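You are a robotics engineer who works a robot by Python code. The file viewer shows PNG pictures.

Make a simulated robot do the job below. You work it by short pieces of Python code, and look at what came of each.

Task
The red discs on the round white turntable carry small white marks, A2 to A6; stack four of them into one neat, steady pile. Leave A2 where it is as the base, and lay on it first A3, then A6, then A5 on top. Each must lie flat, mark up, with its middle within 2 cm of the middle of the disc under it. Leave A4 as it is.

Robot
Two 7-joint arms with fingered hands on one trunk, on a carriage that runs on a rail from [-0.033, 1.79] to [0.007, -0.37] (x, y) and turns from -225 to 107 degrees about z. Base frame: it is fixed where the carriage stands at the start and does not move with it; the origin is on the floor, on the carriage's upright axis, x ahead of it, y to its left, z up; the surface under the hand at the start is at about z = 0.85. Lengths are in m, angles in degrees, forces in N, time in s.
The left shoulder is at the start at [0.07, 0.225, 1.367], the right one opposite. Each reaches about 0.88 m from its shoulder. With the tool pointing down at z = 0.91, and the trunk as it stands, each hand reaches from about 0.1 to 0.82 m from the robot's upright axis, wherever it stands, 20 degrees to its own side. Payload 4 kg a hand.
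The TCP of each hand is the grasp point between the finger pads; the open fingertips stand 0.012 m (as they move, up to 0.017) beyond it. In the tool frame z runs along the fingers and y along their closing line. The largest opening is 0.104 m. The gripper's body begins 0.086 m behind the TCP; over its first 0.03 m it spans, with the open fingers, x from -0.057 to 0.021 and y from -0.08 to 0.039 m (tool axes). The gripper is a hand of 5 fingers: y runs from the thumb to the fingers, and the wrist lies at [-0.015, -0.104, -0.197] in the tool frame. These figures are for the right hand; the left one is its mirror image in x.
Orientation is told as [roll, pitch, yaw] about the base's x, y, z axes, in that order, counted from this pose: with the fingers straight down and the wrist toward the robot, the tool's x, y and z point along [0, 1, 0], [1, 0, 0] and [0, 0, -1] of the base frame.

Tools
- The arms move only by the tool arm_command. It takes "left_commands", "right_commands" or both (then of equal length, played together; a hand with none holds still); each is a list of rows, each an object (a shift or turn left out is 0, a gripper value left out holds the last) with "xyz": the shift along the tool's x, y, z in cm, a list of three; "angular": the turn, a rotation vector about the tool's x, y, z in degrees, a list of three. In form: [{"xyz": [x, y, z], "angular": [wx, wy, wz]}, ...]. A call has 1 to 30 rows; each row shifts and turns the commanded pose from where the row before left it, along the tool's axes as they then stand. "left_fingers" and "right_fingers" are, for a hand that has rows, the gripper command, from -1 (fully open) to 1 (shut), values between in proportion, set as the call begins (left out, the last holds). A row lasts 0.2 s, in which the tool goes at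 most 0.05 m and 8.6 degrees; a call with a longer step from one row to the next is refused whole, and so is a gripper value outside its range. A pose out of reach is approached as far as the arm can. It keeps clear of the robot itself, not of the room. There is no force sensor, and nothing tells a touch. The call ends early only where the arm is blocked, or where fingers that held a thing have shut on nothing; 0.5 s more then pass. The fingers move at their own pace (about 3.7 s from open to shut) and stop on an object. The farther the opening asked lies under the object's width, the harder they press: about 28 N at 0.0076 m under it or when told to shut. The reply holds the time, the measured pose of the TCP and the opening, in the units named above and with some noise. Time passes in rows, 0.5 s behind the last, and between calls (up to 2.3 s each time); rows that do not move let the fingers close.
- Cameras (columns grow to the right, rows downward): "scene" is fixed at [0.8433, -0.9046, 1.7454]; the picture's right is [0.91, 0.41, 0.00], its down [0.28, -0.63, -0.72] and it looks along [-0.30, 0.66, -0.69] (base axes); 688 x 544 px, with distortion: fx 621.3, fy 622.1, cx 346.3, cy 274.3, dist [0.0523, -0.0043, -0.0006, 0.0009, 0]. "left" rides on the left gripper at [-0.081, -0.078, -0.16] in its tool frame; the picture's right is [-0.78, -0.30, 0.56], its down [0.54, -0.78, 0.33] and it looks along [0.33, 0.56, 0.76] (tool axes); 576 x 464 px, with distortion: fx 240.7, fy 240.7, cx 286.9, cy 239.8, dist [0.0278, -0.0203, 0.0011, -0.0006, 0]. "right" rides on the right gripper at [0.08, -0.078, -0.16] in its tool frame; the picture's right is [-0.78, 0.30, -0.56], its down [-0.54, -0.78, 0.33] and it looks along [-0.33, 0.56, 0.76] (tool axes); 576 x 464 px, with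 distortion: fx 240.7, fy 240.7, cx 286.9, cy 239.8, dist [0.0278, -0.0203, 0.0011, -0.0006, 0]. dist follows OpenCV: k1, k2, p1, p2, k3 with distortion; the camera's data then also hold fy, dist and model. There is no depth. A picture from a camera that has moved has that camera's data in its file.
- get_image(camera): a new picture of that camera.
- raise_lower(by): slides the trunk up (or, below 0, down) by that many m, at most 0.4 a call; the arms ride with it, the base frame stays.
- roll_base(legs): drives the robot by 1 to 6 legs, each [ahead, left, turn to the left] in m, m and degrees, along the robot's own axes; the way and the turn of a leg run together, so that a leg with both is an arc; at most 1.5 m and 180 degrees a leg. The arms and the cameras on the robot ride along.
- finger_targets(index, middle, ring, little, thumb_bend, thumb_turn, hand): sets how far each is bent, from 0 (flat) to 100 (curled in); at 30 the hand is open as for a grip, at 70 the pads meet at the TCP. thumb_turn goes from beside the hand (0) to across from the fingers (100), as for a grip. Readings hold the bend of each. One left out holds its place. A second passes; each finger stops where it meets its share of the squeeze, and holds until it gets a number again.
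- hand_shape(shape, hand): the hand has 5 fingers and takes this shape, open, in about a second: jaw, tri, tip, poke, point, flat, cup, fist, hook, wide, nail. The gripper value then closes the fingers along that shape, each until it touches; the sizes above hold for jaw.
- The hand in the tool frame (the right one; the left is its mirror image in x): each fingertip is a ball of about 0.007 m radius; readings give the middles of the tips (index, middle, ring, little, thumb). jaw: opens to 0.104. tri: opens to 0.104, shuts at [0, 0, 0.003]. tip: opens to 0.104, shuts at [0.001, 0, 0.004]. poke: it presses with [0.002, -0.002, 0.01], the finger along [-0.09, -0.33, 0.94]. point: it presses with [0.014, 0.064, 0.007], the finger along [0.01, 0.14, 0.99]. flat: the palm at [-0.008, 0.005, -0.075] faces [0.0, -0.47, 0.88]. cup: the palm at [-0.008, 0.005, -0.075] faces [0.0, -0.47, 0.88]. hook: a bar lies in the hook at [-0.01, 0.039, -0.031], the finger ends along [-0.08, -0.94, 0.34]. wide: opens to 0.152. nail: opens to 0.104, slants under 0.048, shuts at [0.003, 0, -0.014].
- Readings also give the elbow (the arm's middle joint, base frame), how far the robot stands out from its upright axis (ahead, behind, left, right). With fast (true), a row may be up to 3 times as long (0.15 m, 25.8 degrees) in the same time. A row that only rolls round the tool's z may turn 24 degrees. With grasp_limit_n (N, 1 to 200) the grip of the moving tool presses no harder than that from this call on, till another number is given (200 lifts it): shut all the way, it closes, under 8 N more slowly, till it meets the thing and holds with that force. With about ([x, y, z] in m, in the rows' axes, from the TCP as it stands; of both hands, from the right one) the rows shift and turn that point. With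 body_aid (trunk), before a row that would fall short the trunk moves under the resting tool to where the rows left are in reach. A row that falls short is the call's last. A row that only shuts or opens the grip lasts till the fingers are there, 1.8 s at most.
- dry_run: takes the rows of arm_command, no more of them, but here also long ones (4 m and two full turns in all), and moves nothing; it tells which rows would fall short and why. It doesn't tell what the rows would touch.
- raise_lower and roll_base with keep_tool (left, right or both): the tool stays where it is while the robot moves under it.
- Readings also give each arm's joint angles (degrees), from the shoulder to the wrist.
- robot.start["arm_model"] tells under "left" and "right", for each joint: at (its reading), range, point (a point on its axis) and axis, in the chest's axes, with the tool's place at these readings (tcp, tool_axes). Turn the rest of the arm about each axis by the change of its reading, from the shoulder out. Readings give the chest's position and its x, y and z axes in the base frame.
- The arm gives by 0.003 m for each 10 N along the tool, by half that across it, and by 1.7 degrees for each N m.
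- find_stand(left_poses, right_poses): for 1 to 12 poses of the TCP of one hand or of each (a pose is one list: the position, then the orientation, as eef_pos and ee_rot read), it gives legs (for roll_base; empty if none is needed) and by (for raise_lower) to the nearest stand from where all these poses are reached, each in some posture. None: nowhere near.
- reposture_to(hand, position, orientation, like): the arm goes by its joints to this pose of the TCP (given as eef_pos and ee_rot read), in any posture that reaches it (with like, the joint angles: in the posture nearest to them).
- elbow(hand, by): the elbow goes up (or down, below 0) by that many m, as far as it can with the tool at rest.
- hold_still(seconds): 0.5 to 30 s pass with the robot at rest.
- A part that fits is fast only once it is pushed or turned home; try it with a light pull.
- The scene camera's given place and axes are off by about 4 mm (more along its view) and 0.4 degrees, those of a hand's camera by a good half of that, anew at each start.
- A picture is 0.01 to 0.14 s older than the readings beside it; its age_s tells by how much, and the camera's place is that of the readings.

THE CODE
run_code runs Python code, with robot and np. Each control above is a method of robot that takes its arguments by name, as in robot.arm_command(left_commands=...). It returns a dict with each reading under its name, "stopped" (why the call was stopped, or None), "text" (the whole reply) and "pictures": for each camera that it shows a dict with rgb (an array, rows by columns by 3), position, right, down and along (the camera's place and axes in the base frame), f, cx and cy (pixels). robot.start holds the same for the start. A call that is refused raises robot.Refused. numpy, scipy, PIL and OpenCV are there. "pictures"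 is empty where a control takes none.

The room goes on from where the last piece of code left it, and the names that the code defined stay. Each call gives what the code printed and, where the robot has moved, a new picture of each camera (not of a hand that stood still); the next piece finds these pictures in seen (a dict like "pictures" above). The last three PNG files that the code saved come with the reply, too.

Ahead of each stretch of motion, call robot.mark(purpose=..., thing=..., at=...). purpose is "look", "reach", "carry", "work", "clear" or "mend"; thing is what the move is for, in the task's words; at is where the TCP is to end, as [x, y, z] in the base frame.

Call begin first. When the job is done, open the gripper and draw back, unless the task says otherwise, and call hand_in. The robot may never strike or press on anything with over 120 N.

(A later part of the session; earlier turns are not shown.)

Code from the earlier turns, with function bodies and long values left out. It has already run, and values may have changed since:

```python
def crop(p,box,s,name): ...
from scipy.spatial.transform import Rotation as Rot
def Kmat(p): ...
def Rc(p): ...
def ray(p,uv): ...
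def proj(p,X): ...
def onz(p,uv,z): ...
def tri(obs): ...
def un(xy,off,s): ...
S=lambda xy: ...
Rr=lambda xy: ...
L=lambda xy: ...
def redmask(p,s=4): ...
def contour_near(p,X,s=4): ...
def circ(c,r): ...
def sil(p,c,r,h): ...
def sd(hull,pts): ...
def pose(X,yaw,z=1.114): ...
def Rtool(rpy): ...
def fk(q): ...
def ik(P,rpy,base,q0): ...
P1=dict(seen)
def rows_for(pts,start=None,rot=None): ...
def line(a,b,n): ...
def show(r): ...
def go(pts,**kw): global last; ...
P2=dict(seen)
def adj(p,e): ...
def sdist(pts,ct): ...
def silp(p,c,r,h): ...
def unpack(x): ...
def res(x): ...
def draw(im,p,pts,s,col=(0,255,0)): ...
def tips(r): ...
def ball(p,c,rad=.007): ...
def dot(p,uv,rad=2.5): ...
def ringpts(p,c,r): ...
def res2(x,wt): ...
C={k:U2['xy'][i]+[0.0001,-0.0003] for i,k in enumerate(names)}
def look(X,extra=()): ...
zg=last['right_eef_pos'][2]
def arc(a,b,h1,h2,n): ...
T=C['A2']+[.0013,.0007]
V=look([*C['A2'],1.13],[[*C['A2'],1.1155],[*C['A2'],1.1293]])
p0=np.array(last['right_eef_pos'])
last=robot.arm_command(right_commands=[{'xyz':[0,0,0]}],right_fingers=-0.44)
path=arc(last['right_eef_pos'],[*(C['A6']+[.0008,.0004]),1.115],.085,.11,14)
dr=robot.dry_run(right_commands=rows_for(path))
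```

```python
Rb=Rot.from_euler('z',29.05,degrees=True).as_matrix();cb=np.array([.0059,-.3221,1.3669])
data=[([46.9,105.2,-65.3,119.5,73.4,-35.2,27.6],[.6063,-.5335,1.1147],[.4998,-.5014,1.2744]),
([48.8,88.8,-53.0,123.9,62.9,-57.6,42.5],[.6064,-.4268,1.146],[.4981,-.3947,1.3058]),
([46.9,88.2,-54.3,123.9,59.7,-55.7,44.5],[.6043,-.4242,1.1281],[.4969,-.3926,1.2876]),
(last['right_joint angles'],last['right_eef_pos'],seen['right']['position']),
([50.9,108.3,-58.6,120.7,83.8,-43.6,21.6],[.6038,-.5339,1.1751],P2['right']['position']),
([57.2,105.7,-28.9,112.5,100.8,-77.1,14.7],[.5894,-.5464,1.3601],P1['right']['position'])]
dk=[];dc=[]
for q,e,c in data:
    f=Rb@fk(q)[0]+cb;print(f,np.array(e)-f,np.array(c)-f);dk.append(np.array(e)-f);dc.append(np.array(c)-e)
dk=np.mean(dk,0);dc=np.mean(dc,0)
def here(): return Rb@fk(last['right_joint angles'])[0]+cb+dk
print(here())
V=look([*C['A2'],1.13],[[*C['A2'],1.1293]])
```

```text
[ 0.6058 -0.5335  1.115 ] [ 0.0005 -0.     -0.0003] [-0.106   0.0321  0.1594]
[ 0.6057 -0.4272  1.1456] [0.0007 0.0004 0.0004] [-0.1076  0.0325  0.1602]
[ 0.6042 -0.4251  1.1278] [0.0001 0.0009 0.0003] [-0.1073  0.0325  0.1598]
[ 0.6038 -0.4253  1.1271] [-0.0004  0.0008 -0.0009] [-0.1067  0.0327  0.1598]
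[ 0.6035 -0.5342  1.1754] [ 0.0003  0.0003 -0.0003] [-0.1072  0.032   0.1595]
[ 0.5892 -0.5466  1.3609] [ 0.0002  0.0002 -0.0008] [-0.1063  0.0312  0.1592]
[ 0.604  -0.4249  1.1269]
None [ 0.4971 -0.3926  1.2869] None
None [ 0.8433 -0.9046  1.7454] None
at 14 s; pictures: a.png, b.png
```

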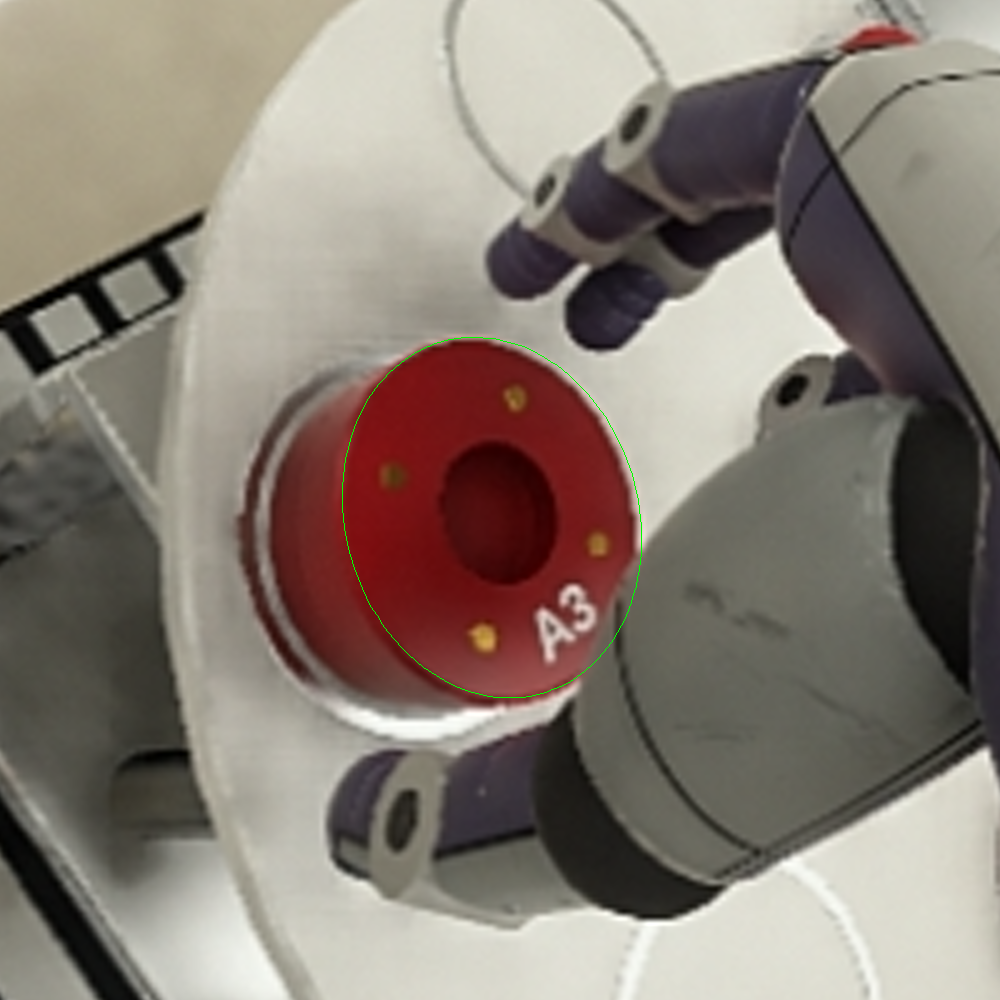

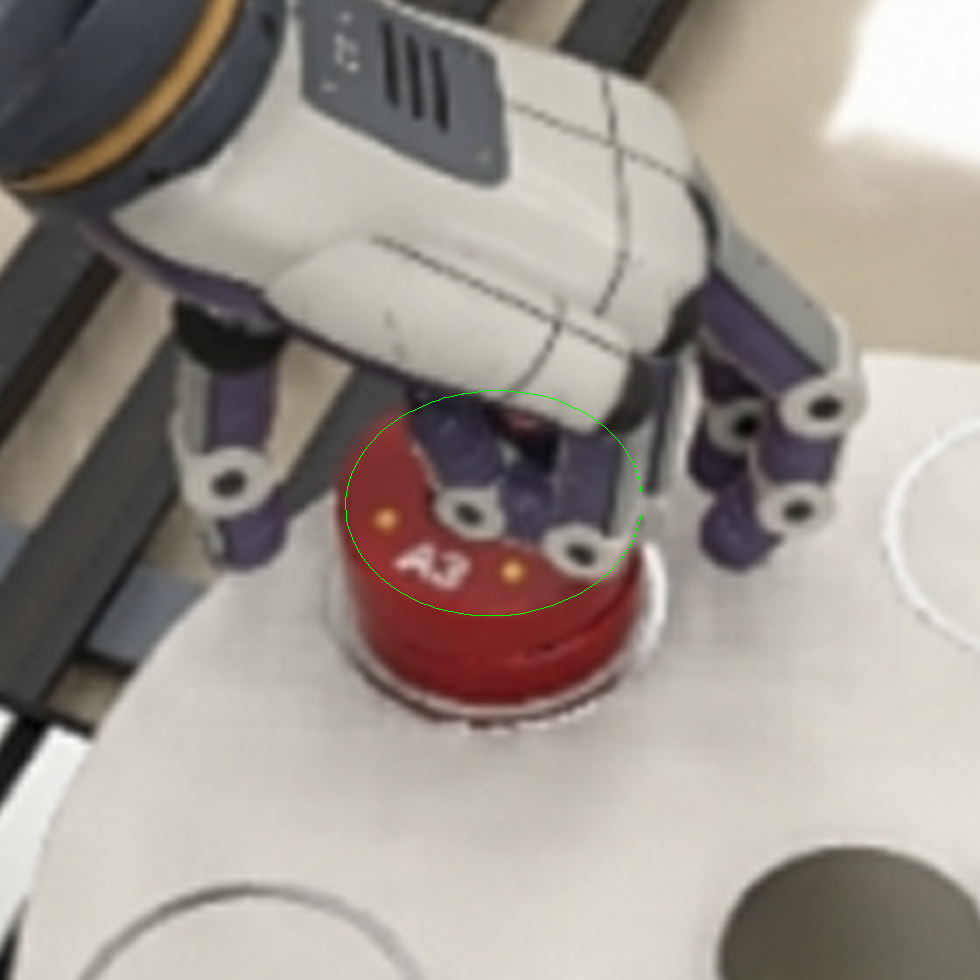

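```python
def goto(pathfn,**kw):
    global last
    s=here();pts=pathfn(s)
    last=robot.arm_command(right_commands=rows_for(pts,start=s),**kw);show(last);print('here',here());return last
robot.mark(purpose="reach",thing="red disc A6",at=[float(C['A6'][0]),float(C['A6'][1]),1.115])
r=goto(lambda s:arc(s,[*(C['A6']+[-.0005,-.0003]),1.1150],.075,.10,13))
V=look([*C['A6'],1.115],[[*C['A6'],1.1155]])
```

```text
stopped None
time 17.1
right_eef_pos [0.7902, -0.4211, 1.1147]
right_ee_rot [0.0, 0.0, 29.1]
right_opening 0.0751
right_bend [41.0, 41.0, 95.0, 96.0, 41.0, 99.0]
right_fingertips [[0.0101, 0.0453, 0.0038], [-0.0087, 0.0448, 0.0047], [-0.0253, -0.0069, -0.0564], [-0.0372, -0.0076, -0.0619], [-0.0002, -0.0457, 0.0027]]
right_joint angles [57.4, 63.5, -52.1, 79.5, 67.5, -58.9, 12.2]
right_elbow [0.4476, -0.6734, 1.2888]
chest position [0.0059, -0.3221, 1.367]
here [ 0.7906 -0.4203  1.1142]
None [ 0.6833 -0.3895  1.2746] None
None [ 0.8433 -0.9046  1.7454] None
at 17 s; pictures: scene, right, a.png, b.png
```

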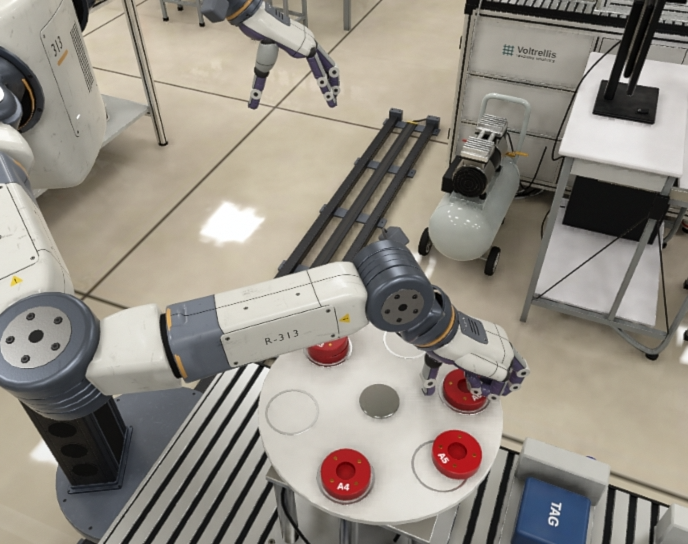

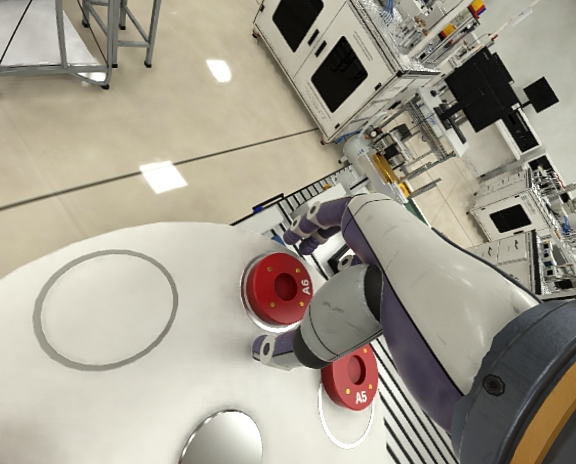

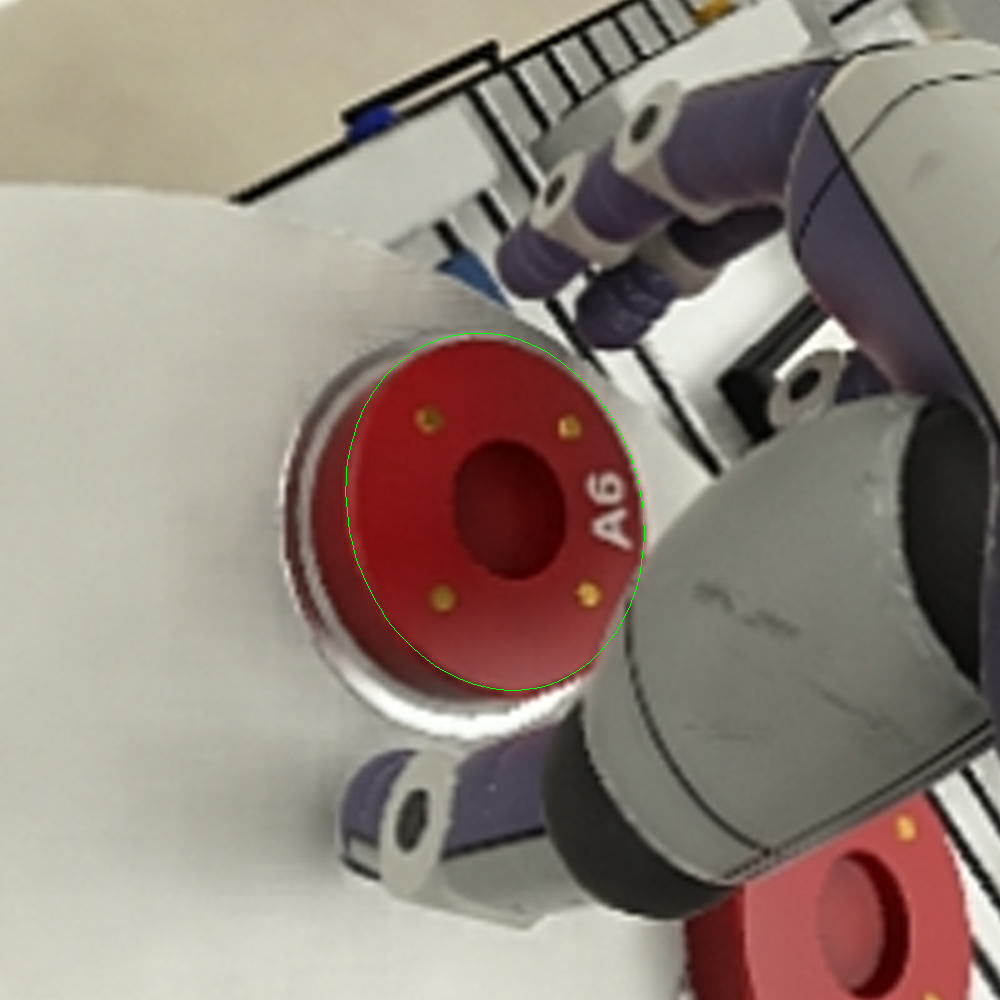

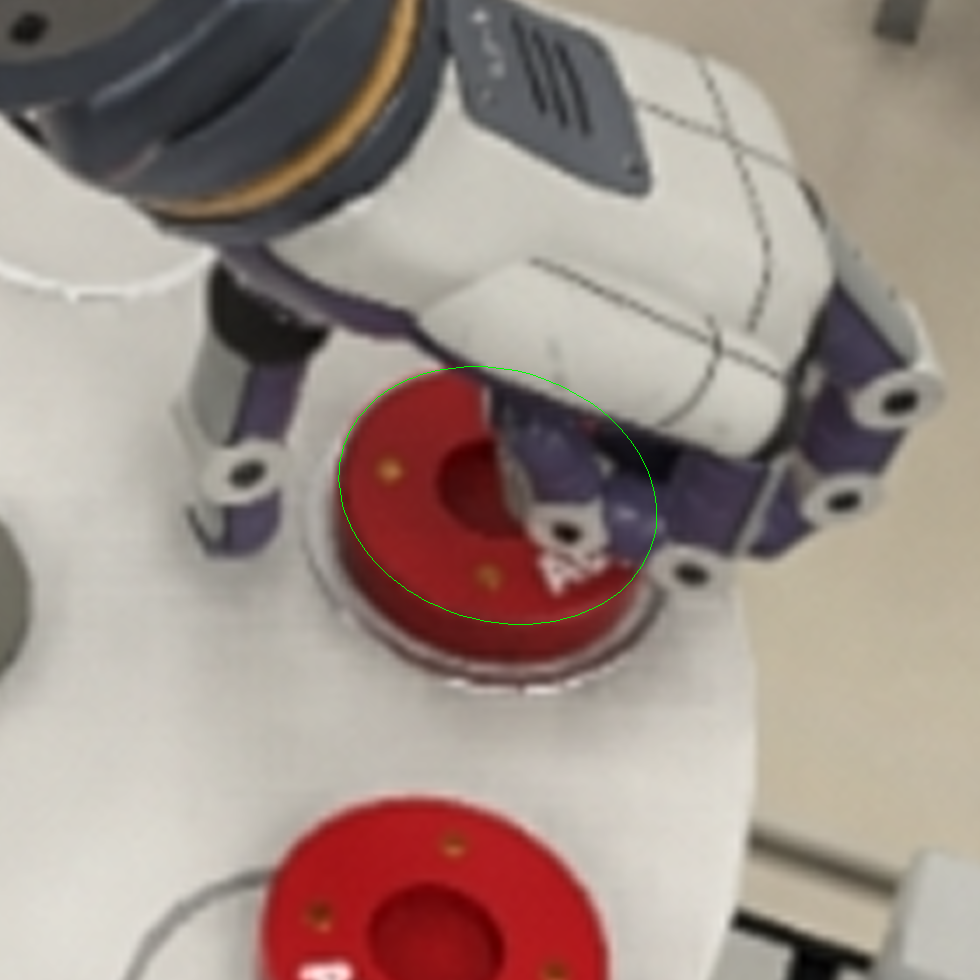

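```python
last=robot.arm_command(right_commands=[{'xyz':[0,0,0]}],right_fingers=1,grasp_limit_n=10);show(last)
assert 0.045<last['right_opening']<0.056
T=C['A2']+[.0015,.0008]
robot.mark(purpose="carry",thing="red disc A6 onto A3",at=[float(T[0]),float(T[1]),1.142])
r=goto(lambda s:arc(s,[*T,1.160],.08,.04,12))
V=look([*C['A2'],1.14],[[*C['A2'],1.1293],[*C['A2'],1.161]])
```

```text
stopped None
time 19.1
right_eef_pos [0.7901, -0.4211, 1.115]
right_ee_rot [0.0, 0.0, 29.1]
right_opening 0.0482
right_bend [52.0, 52.0, 99.0, 100.0, 52.0, 100.0]
right_fingertips [[0.0088, 0.0303, 0.0038], [-0.0086, 0.0305, 0.0031], [-0.0248, -0.007, -0.0603], [-0.0359, -0.0069, -0.0667], [-0.0006, -0.033, 0.0025]]
right_joint angles [57.4, 63.6, -52.1, 79.5, 67.4, -58.9, 12.3]
right_elbow [0.4512, -0.6734, 1.2898]
chest position [0.0059, -0.3221, 1.367]
stopped None
time 22.0
right_eef_pos [0.6041, -0.4243, 1.1613]
right_ee_rot [0.0, 0.0, 29.1]
right_opening 0.0473
right_bend [53.0, 52.0, 100.0, 100.0, 52.0, 100.0]
right_fingertips [[0.0088, 0.0303, 0.0038], [-0.0086, 0.0305, 0.0031], [-0.0258, -0.0037, -0.0661], [-0.0375, -0.0059, -0.0699], [-0.0006, -0.033, 0.0025]]
right_joint angles [49.4, 88.4, -50.5, 124.2, 64.8, -60.3, 41.8]
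right_elbow [0.3683, -0.7669, 1.3569]
chest position [0.006, -0.3221, 1.367]
here [ 0.6053 -0.4238  1.1607]
None [ 0.4985 -0.3919  1.3196] None
None [ 0.8433 -0.9046  1.7454] None
at 22 s; pictures: scene, right, a.png, b.png
```

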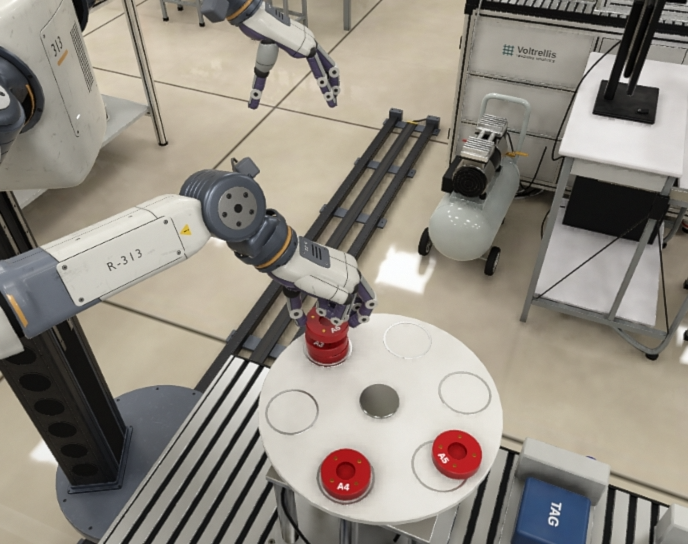

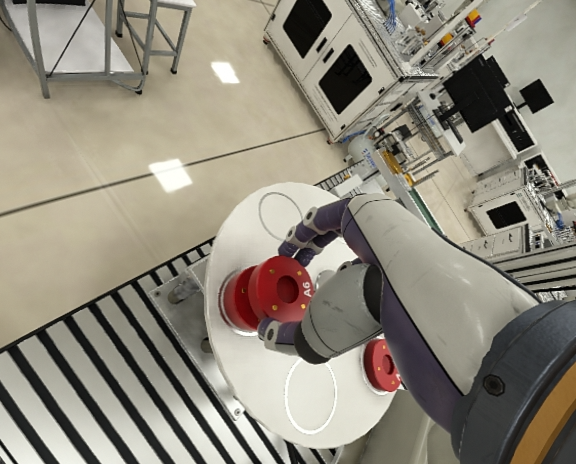

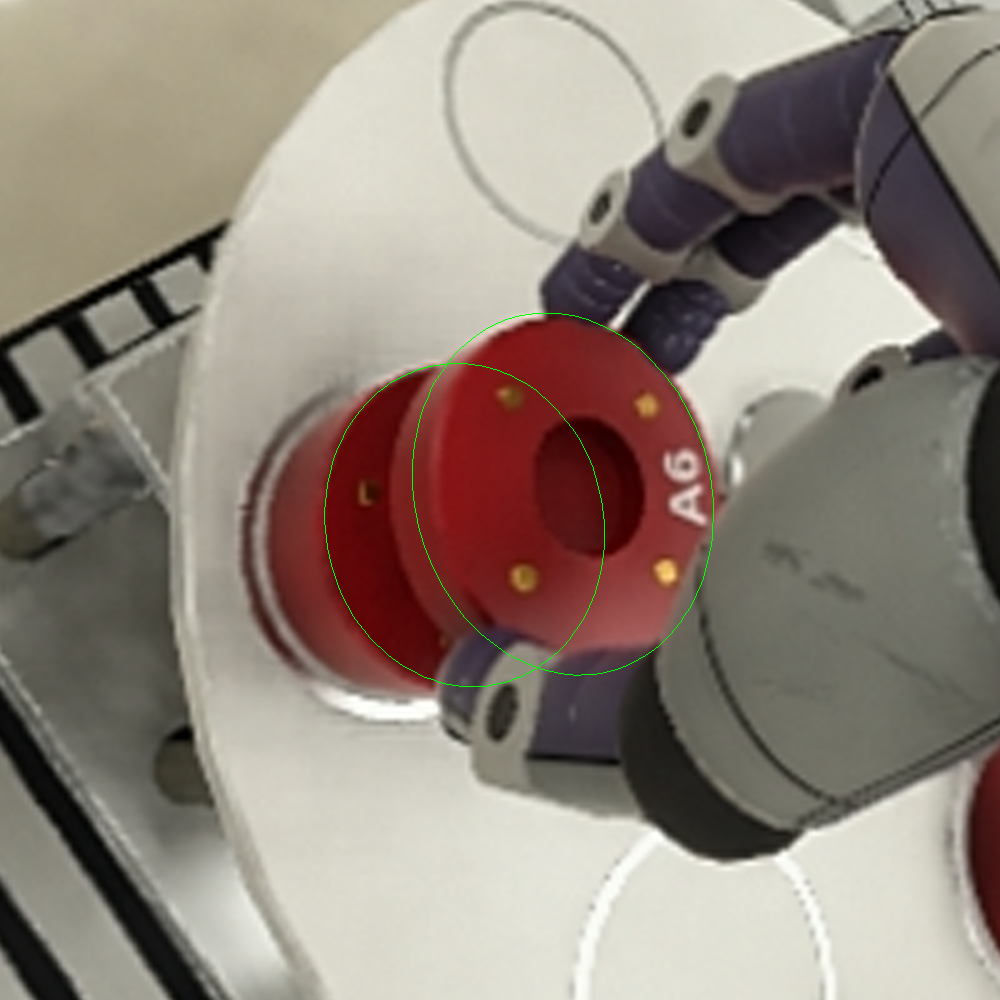

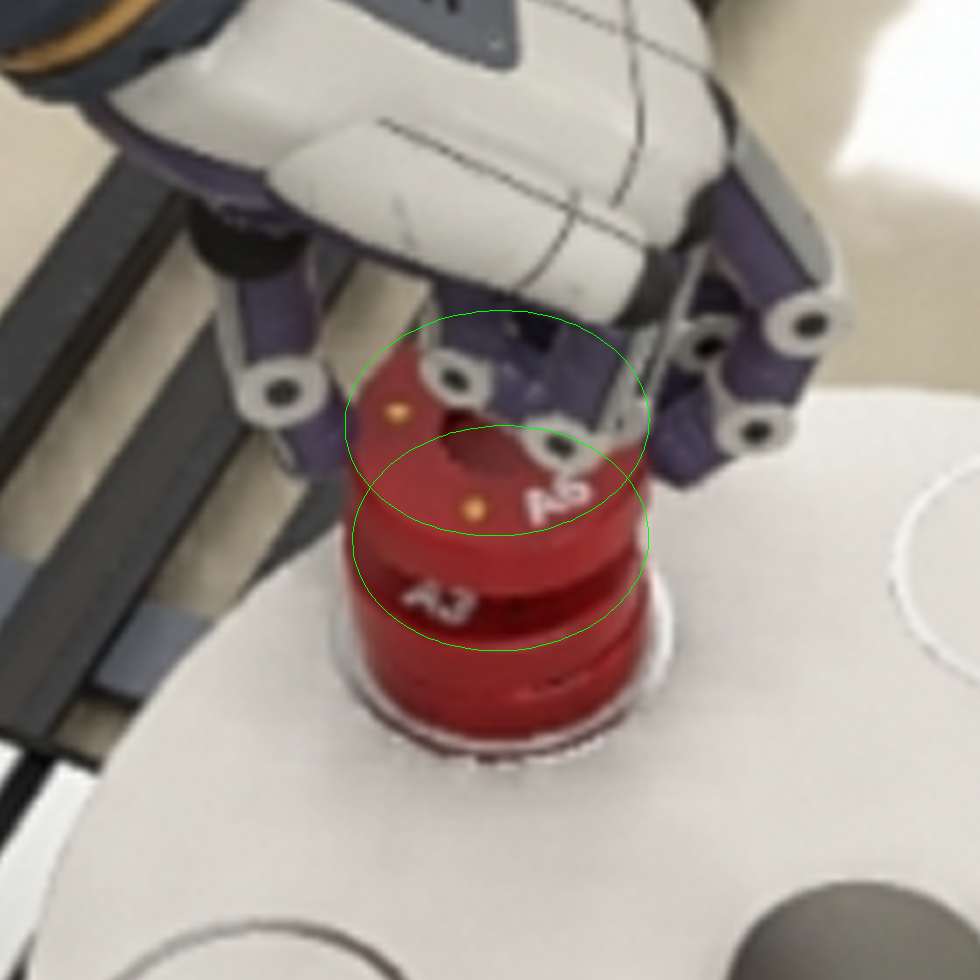

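```python
r=goto(lambda s:line(s,s+[-.0005,.0006,-.0181],4))
V=look([*C['A2'],1.14],[[*C['A2'],1.1435]])
```

```text
stopped None
time 23.2
right_eef_pos [0.6058, -0.4249, 1.1435]
right_ee_rot [0.0, 0.0, 29.1]
right_opening 0.0473
right_bend [53.0, 52.0, 100.0, 100.0, 52.0, 100.0]
right_fingertips [[0.0088, 0.0303, 0.0038], [-0.0086, 0.0305, 0.0031], [-0.0258, -0.0037, -0.0661], [-0.0375, -0.0059, -0.0699], [-0.0006, -0.033, 0.0025]]
right_joint angles [47.6, 88.2, -52.0, 123.9, 62.3, -57.9, 43.0]
right_elbow [0.3645, -0.7661, 1.3577]
chest position [0.0058, -0.3221, 1.367]
here [ 0.6055 -0.4241  1.1429]
None [ 0.4984 -0.3919  1.3016] None
None [ 0.8433 -0.9046  1.7454] None
at 23 s; pictures: scene, right, a.png, b.png
```

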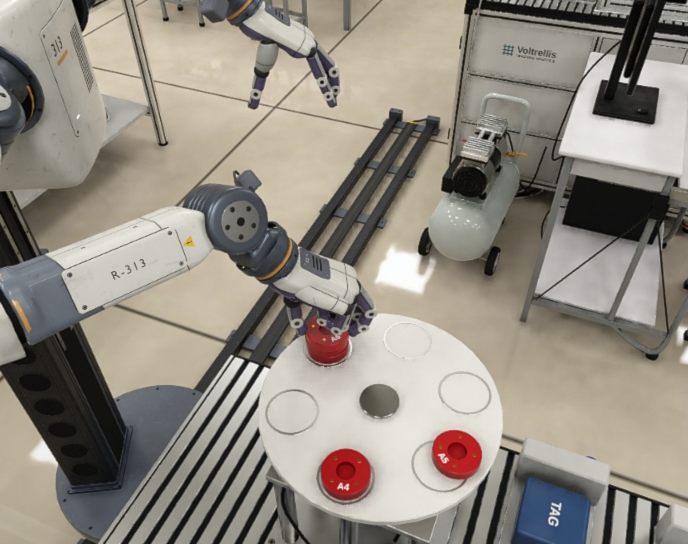

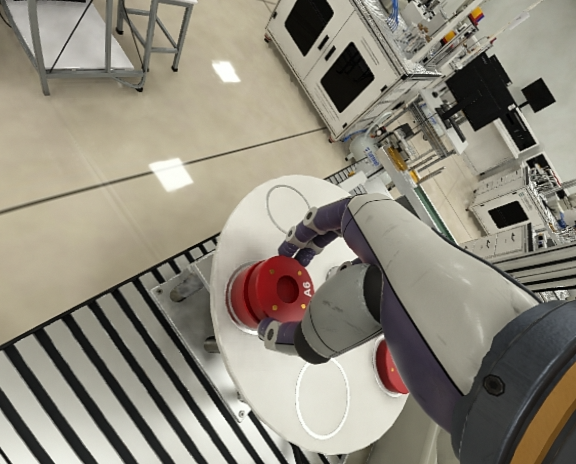

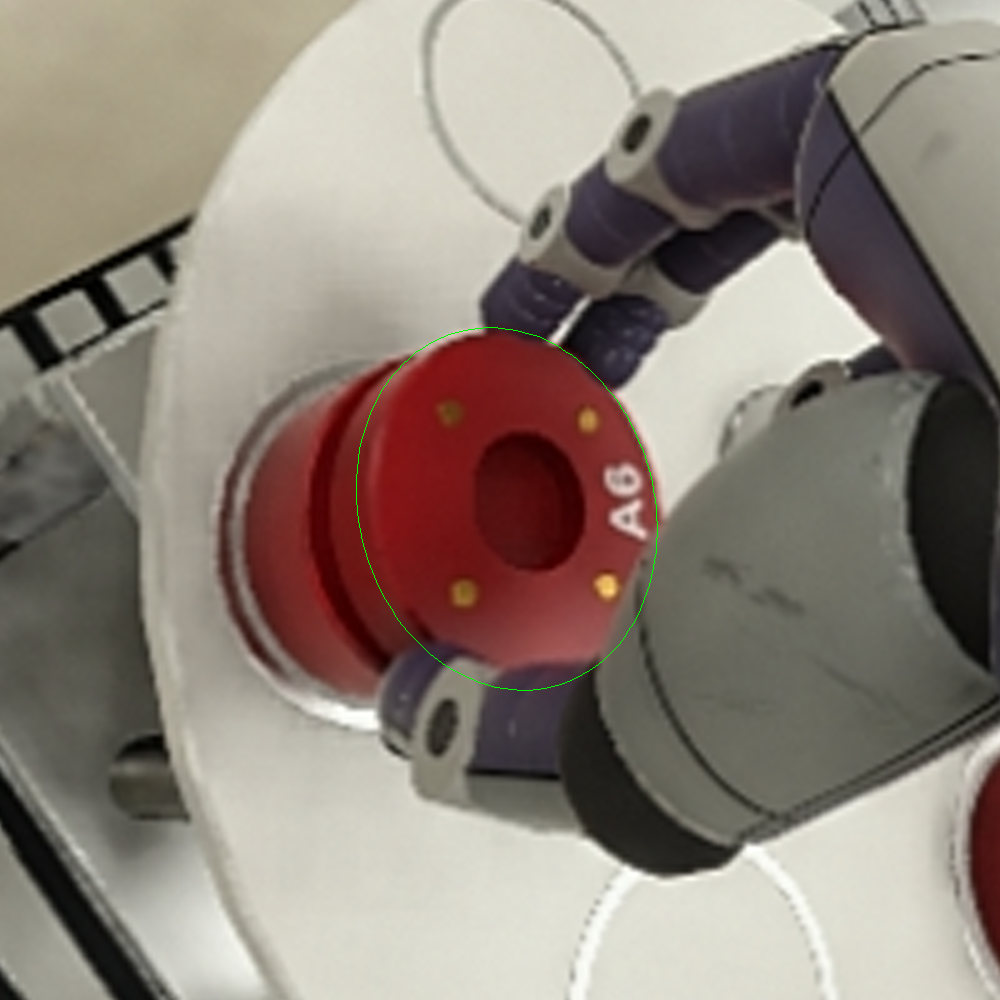

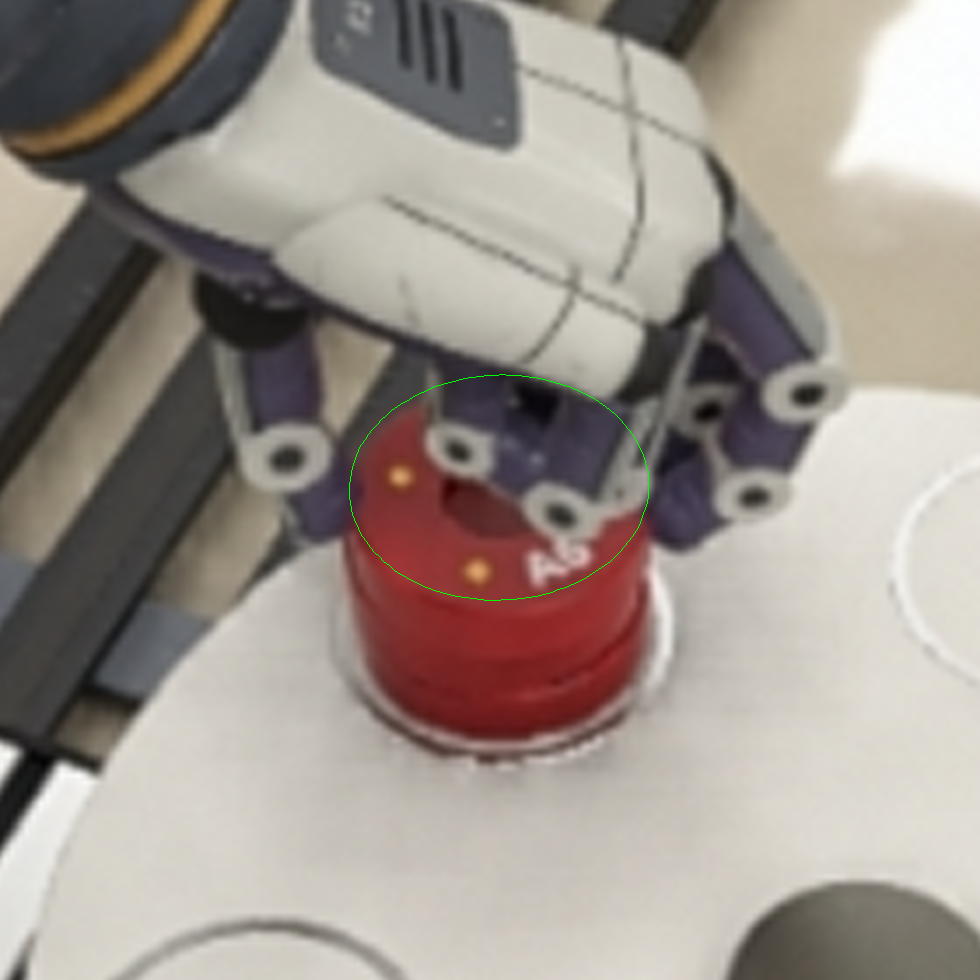

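```python
robot.mark(purpose="clear",thing="red disc A6",at=[float(v) for v in here()])
last=robot.arm_command(right_commands=[{'xyz':[0,0,0]}],right_fingers=-0.44);show(last)
assert last['right_opening']>0.066
V6=look([*C['A2'],1.14],[[*C['A2'],1.1435]]);import shutil;shutil.copy('a.png','c.png')
G=C['A5']+[0.0003,-.0012]
robot.mark(purpose="reach",thing="red disc A5",at=[float(G[0]),float(G[1]),1.115])
r=goto(lambda s:arc(s,[*G,1.1150],.07,.10,13))
V=look([*C['A5'],1.115],[[*C['A5'],1.1155]])
```

```text
stopped None
time 24.5
right_eef_pos [0.6057, -0.4251, 1.1435]
right_ee_rot [0.0, 0.0, 29.1]
right_opening 0.0764
right_bend [41.0, 41.0, 96.0, 97.0, 40.0, 99.0]
right_fingertips [[0.0091, 0.0438, 0.0038], [-0.0082, 0.0456, 0.0041], [-0.025, -0.0055, -0.0574], [-0.0371, -0.0086, -0.0624], [-0.0003, -0.0458, 0.0032]]
right_joint angles [47.6, 88.3, -52.0, 123.9, 62.3, -57.9, 43.0]
right_elbow [0.3645, -0.7661, 1.3577]
chest position [0.0058, -0.3221, 1.367]
None [ 0.4983 -0.392   1.3015] None
None [ 0.8433 -0.9046  1.7454] None
stopped None
time 27.5
right_eef_pos [0.8072, -0.5139, 1.113]
right_ee_rot [0.0, 0.0, 29.1]
right_opening 0.0764
right_bend [41.0, 41.0, 95.0, 96.0, 40.0, 99.0]
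right_fingertips [[0.0091, 0.0438, 0.0038], [-0.0082, 0.0456, 0.0041], [-0.0253, -0.0063, -0.0549], [-0.0362, -0.0083, -0.0626], [-0.0003, -0.0458, 0.0032]]
right_joint angles [54.6, 70.3, -50.2, 72.4, 79.0, -55.3, -2.7]
right_elbow [0.4283, -0.7053, 1.3013]
chest position [0.0059, -0.3222, 1.3671]
here [ 0.8061 -0.5141  1.1131]
None [ 0.6989 -0.4813  1.2734] None
None [ 0.8433 -0.9046  1.7454] None
at 28 s; pictures: scene, right, c.png, a.png, b.png
```

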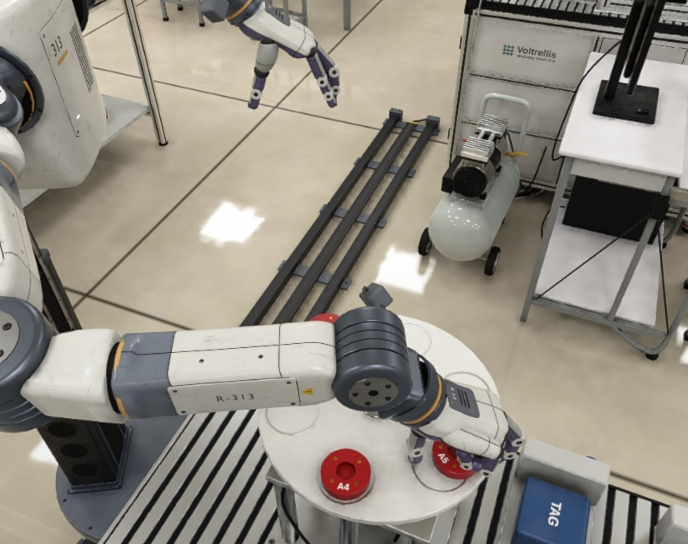

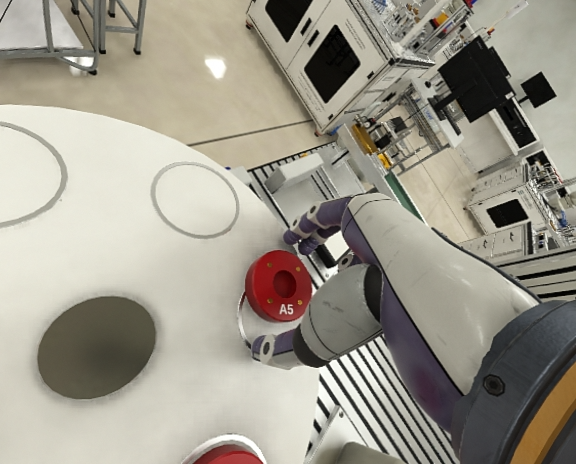

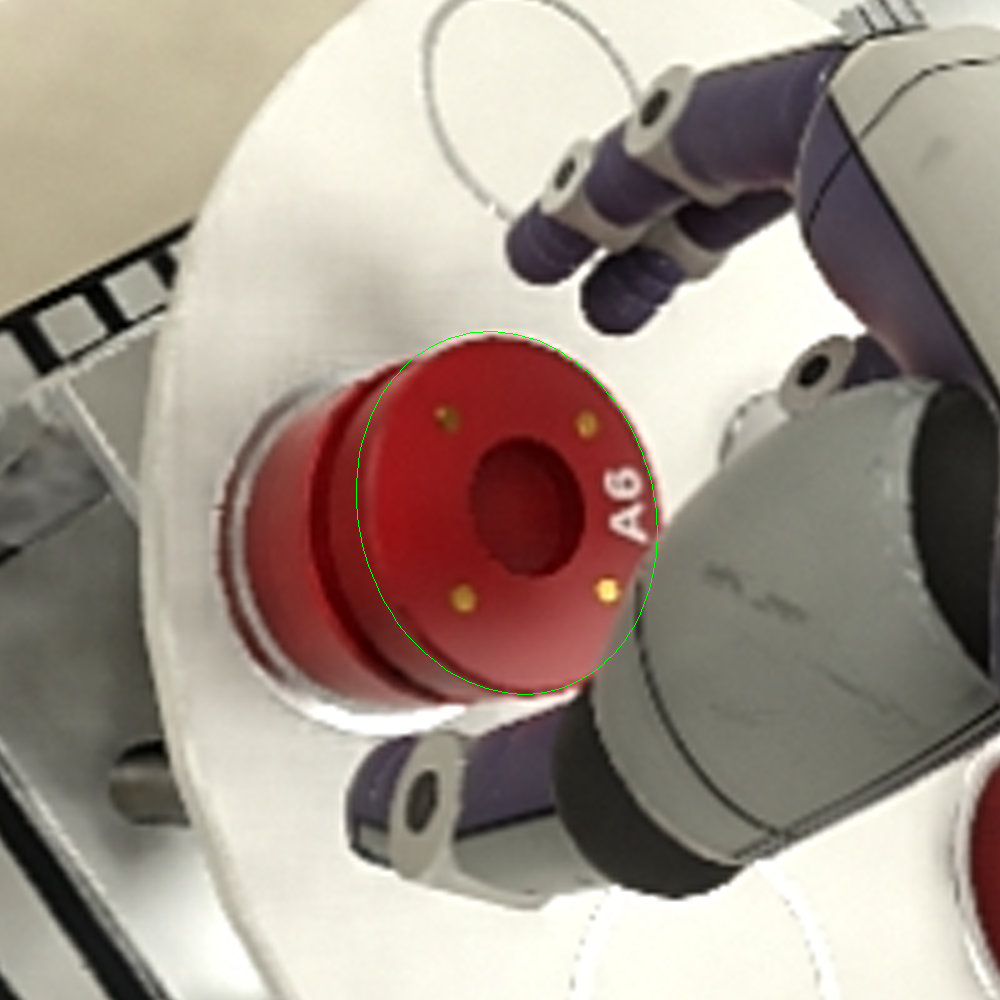

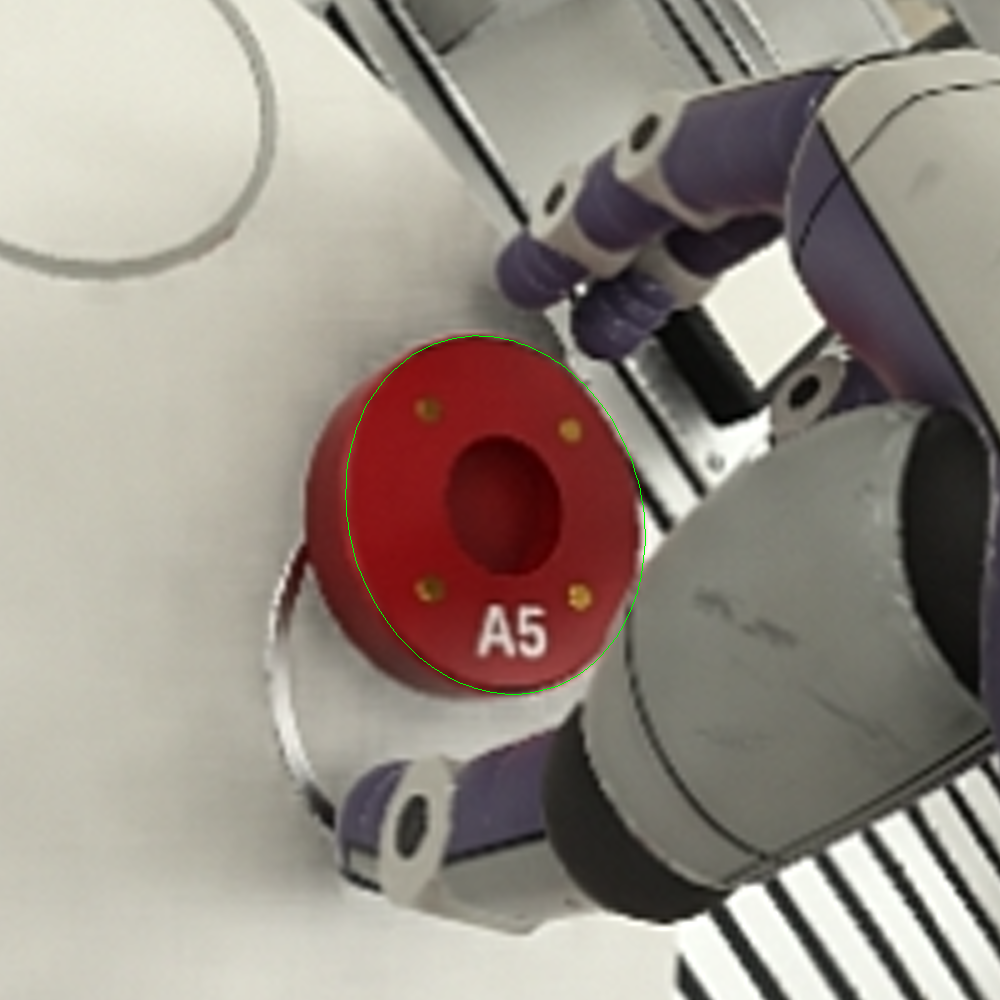

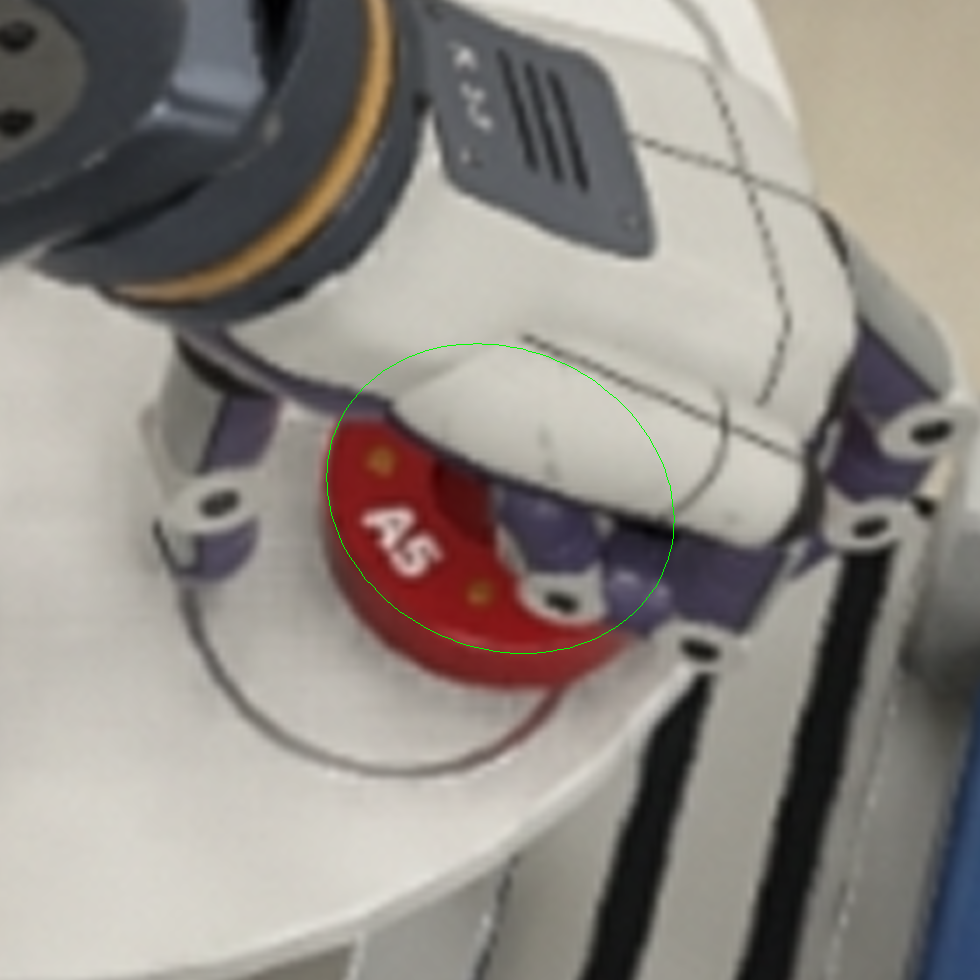

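```python
last=robot.arm_command(right_commands=[{'xyz':[0,0,-0.1]}]+[{'xyz':[0,0,0]}]*4,right_fingers=1,grasp_limit_n=10);show(last);g5=here();print(g5)
assert 0.045<last['right_opening']<0.053
V5=look([*C['A5'],1.115],[[*C['A5'],1.1155]]);shutil.copy('a.png','c.png')
T=C['A2']+[.0013,.0008]
robot.mark(purpose="carry",thing="red disc A5 onto A6",at=[float(T[0]),float(T[1]),1.156])
r=goto(lambda s:arc(s,[*T,1.175],.09,.04,13))
V=look([*C['A2'],1.15],[[*C['A2'],1.1435],[*C['A2'],1.1155+here()[2]-g5[2]]])
```

```text
stopped None
time 29.0
right_eef_pos [0.8068, -0.5145, 1.1134]
right_ee_rot [0.0, 0.0, 29.1]
right_opening 0.0504
right_bend [52.0, 52.0, 96.0, 97.0, 49.0, 100.0]
right_fingertips [[0.0086, 0.0295, 0.0038], [-0.0088, 0.0304, 0.0036], [-0.0243, -0.007, -0.0559], [-0.0359, -0.0085, -0.0629], [-0.0003, -0.0357, 0.0029]]
right_joint angles [54.7, 70.3, -50.1, 72.5, 79.0, -55.4, -2.6]
right_elbow [0.4283, -0.7053, 1.3013]
chest position [0.0058, -0.3221, 1.3671]
[ 0.8062 -0.5132  1.1147]
None [ 0.6985 -0.4806  1.2736] None
None [ 0.8433 -0.9046  1.7454] None
stopped None
time 32.1
right_eef_pos [0.6051, -0.4248, 1.1757]
right_ee_rot [-0.1, -0.1, 29.1]
right_opening 0.0483
right_bend [53.0, 53.0, 100.0, 100.0, 51.0, 100.0]
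right_fingertips [[0.0086, 0.0295, 0.0038], [-0.0088, 0.0304, 0.0036], [-0.0257, -0.0053, -0.0649], [-0.0373, -0.0059, -0.07], [0.0002, -0.0354, 0.0031]]
right_joint angles [50.8, 88.3, -49.2, 124.2, 66.8, -62.4, 40.8]
right_elbow [0.367, -0.7686, 1.3622]
chest position [0.006, -0.3222, 1.3672]
here [ 0.6052 -0.4234  1.1744]
None [ 0.4982 -0.3921  1.334 ] None
None [ 0.8433 -0.9046  1.7454] None
at 32 s; pictures: scene, right, c.png, a.png, b.png
```

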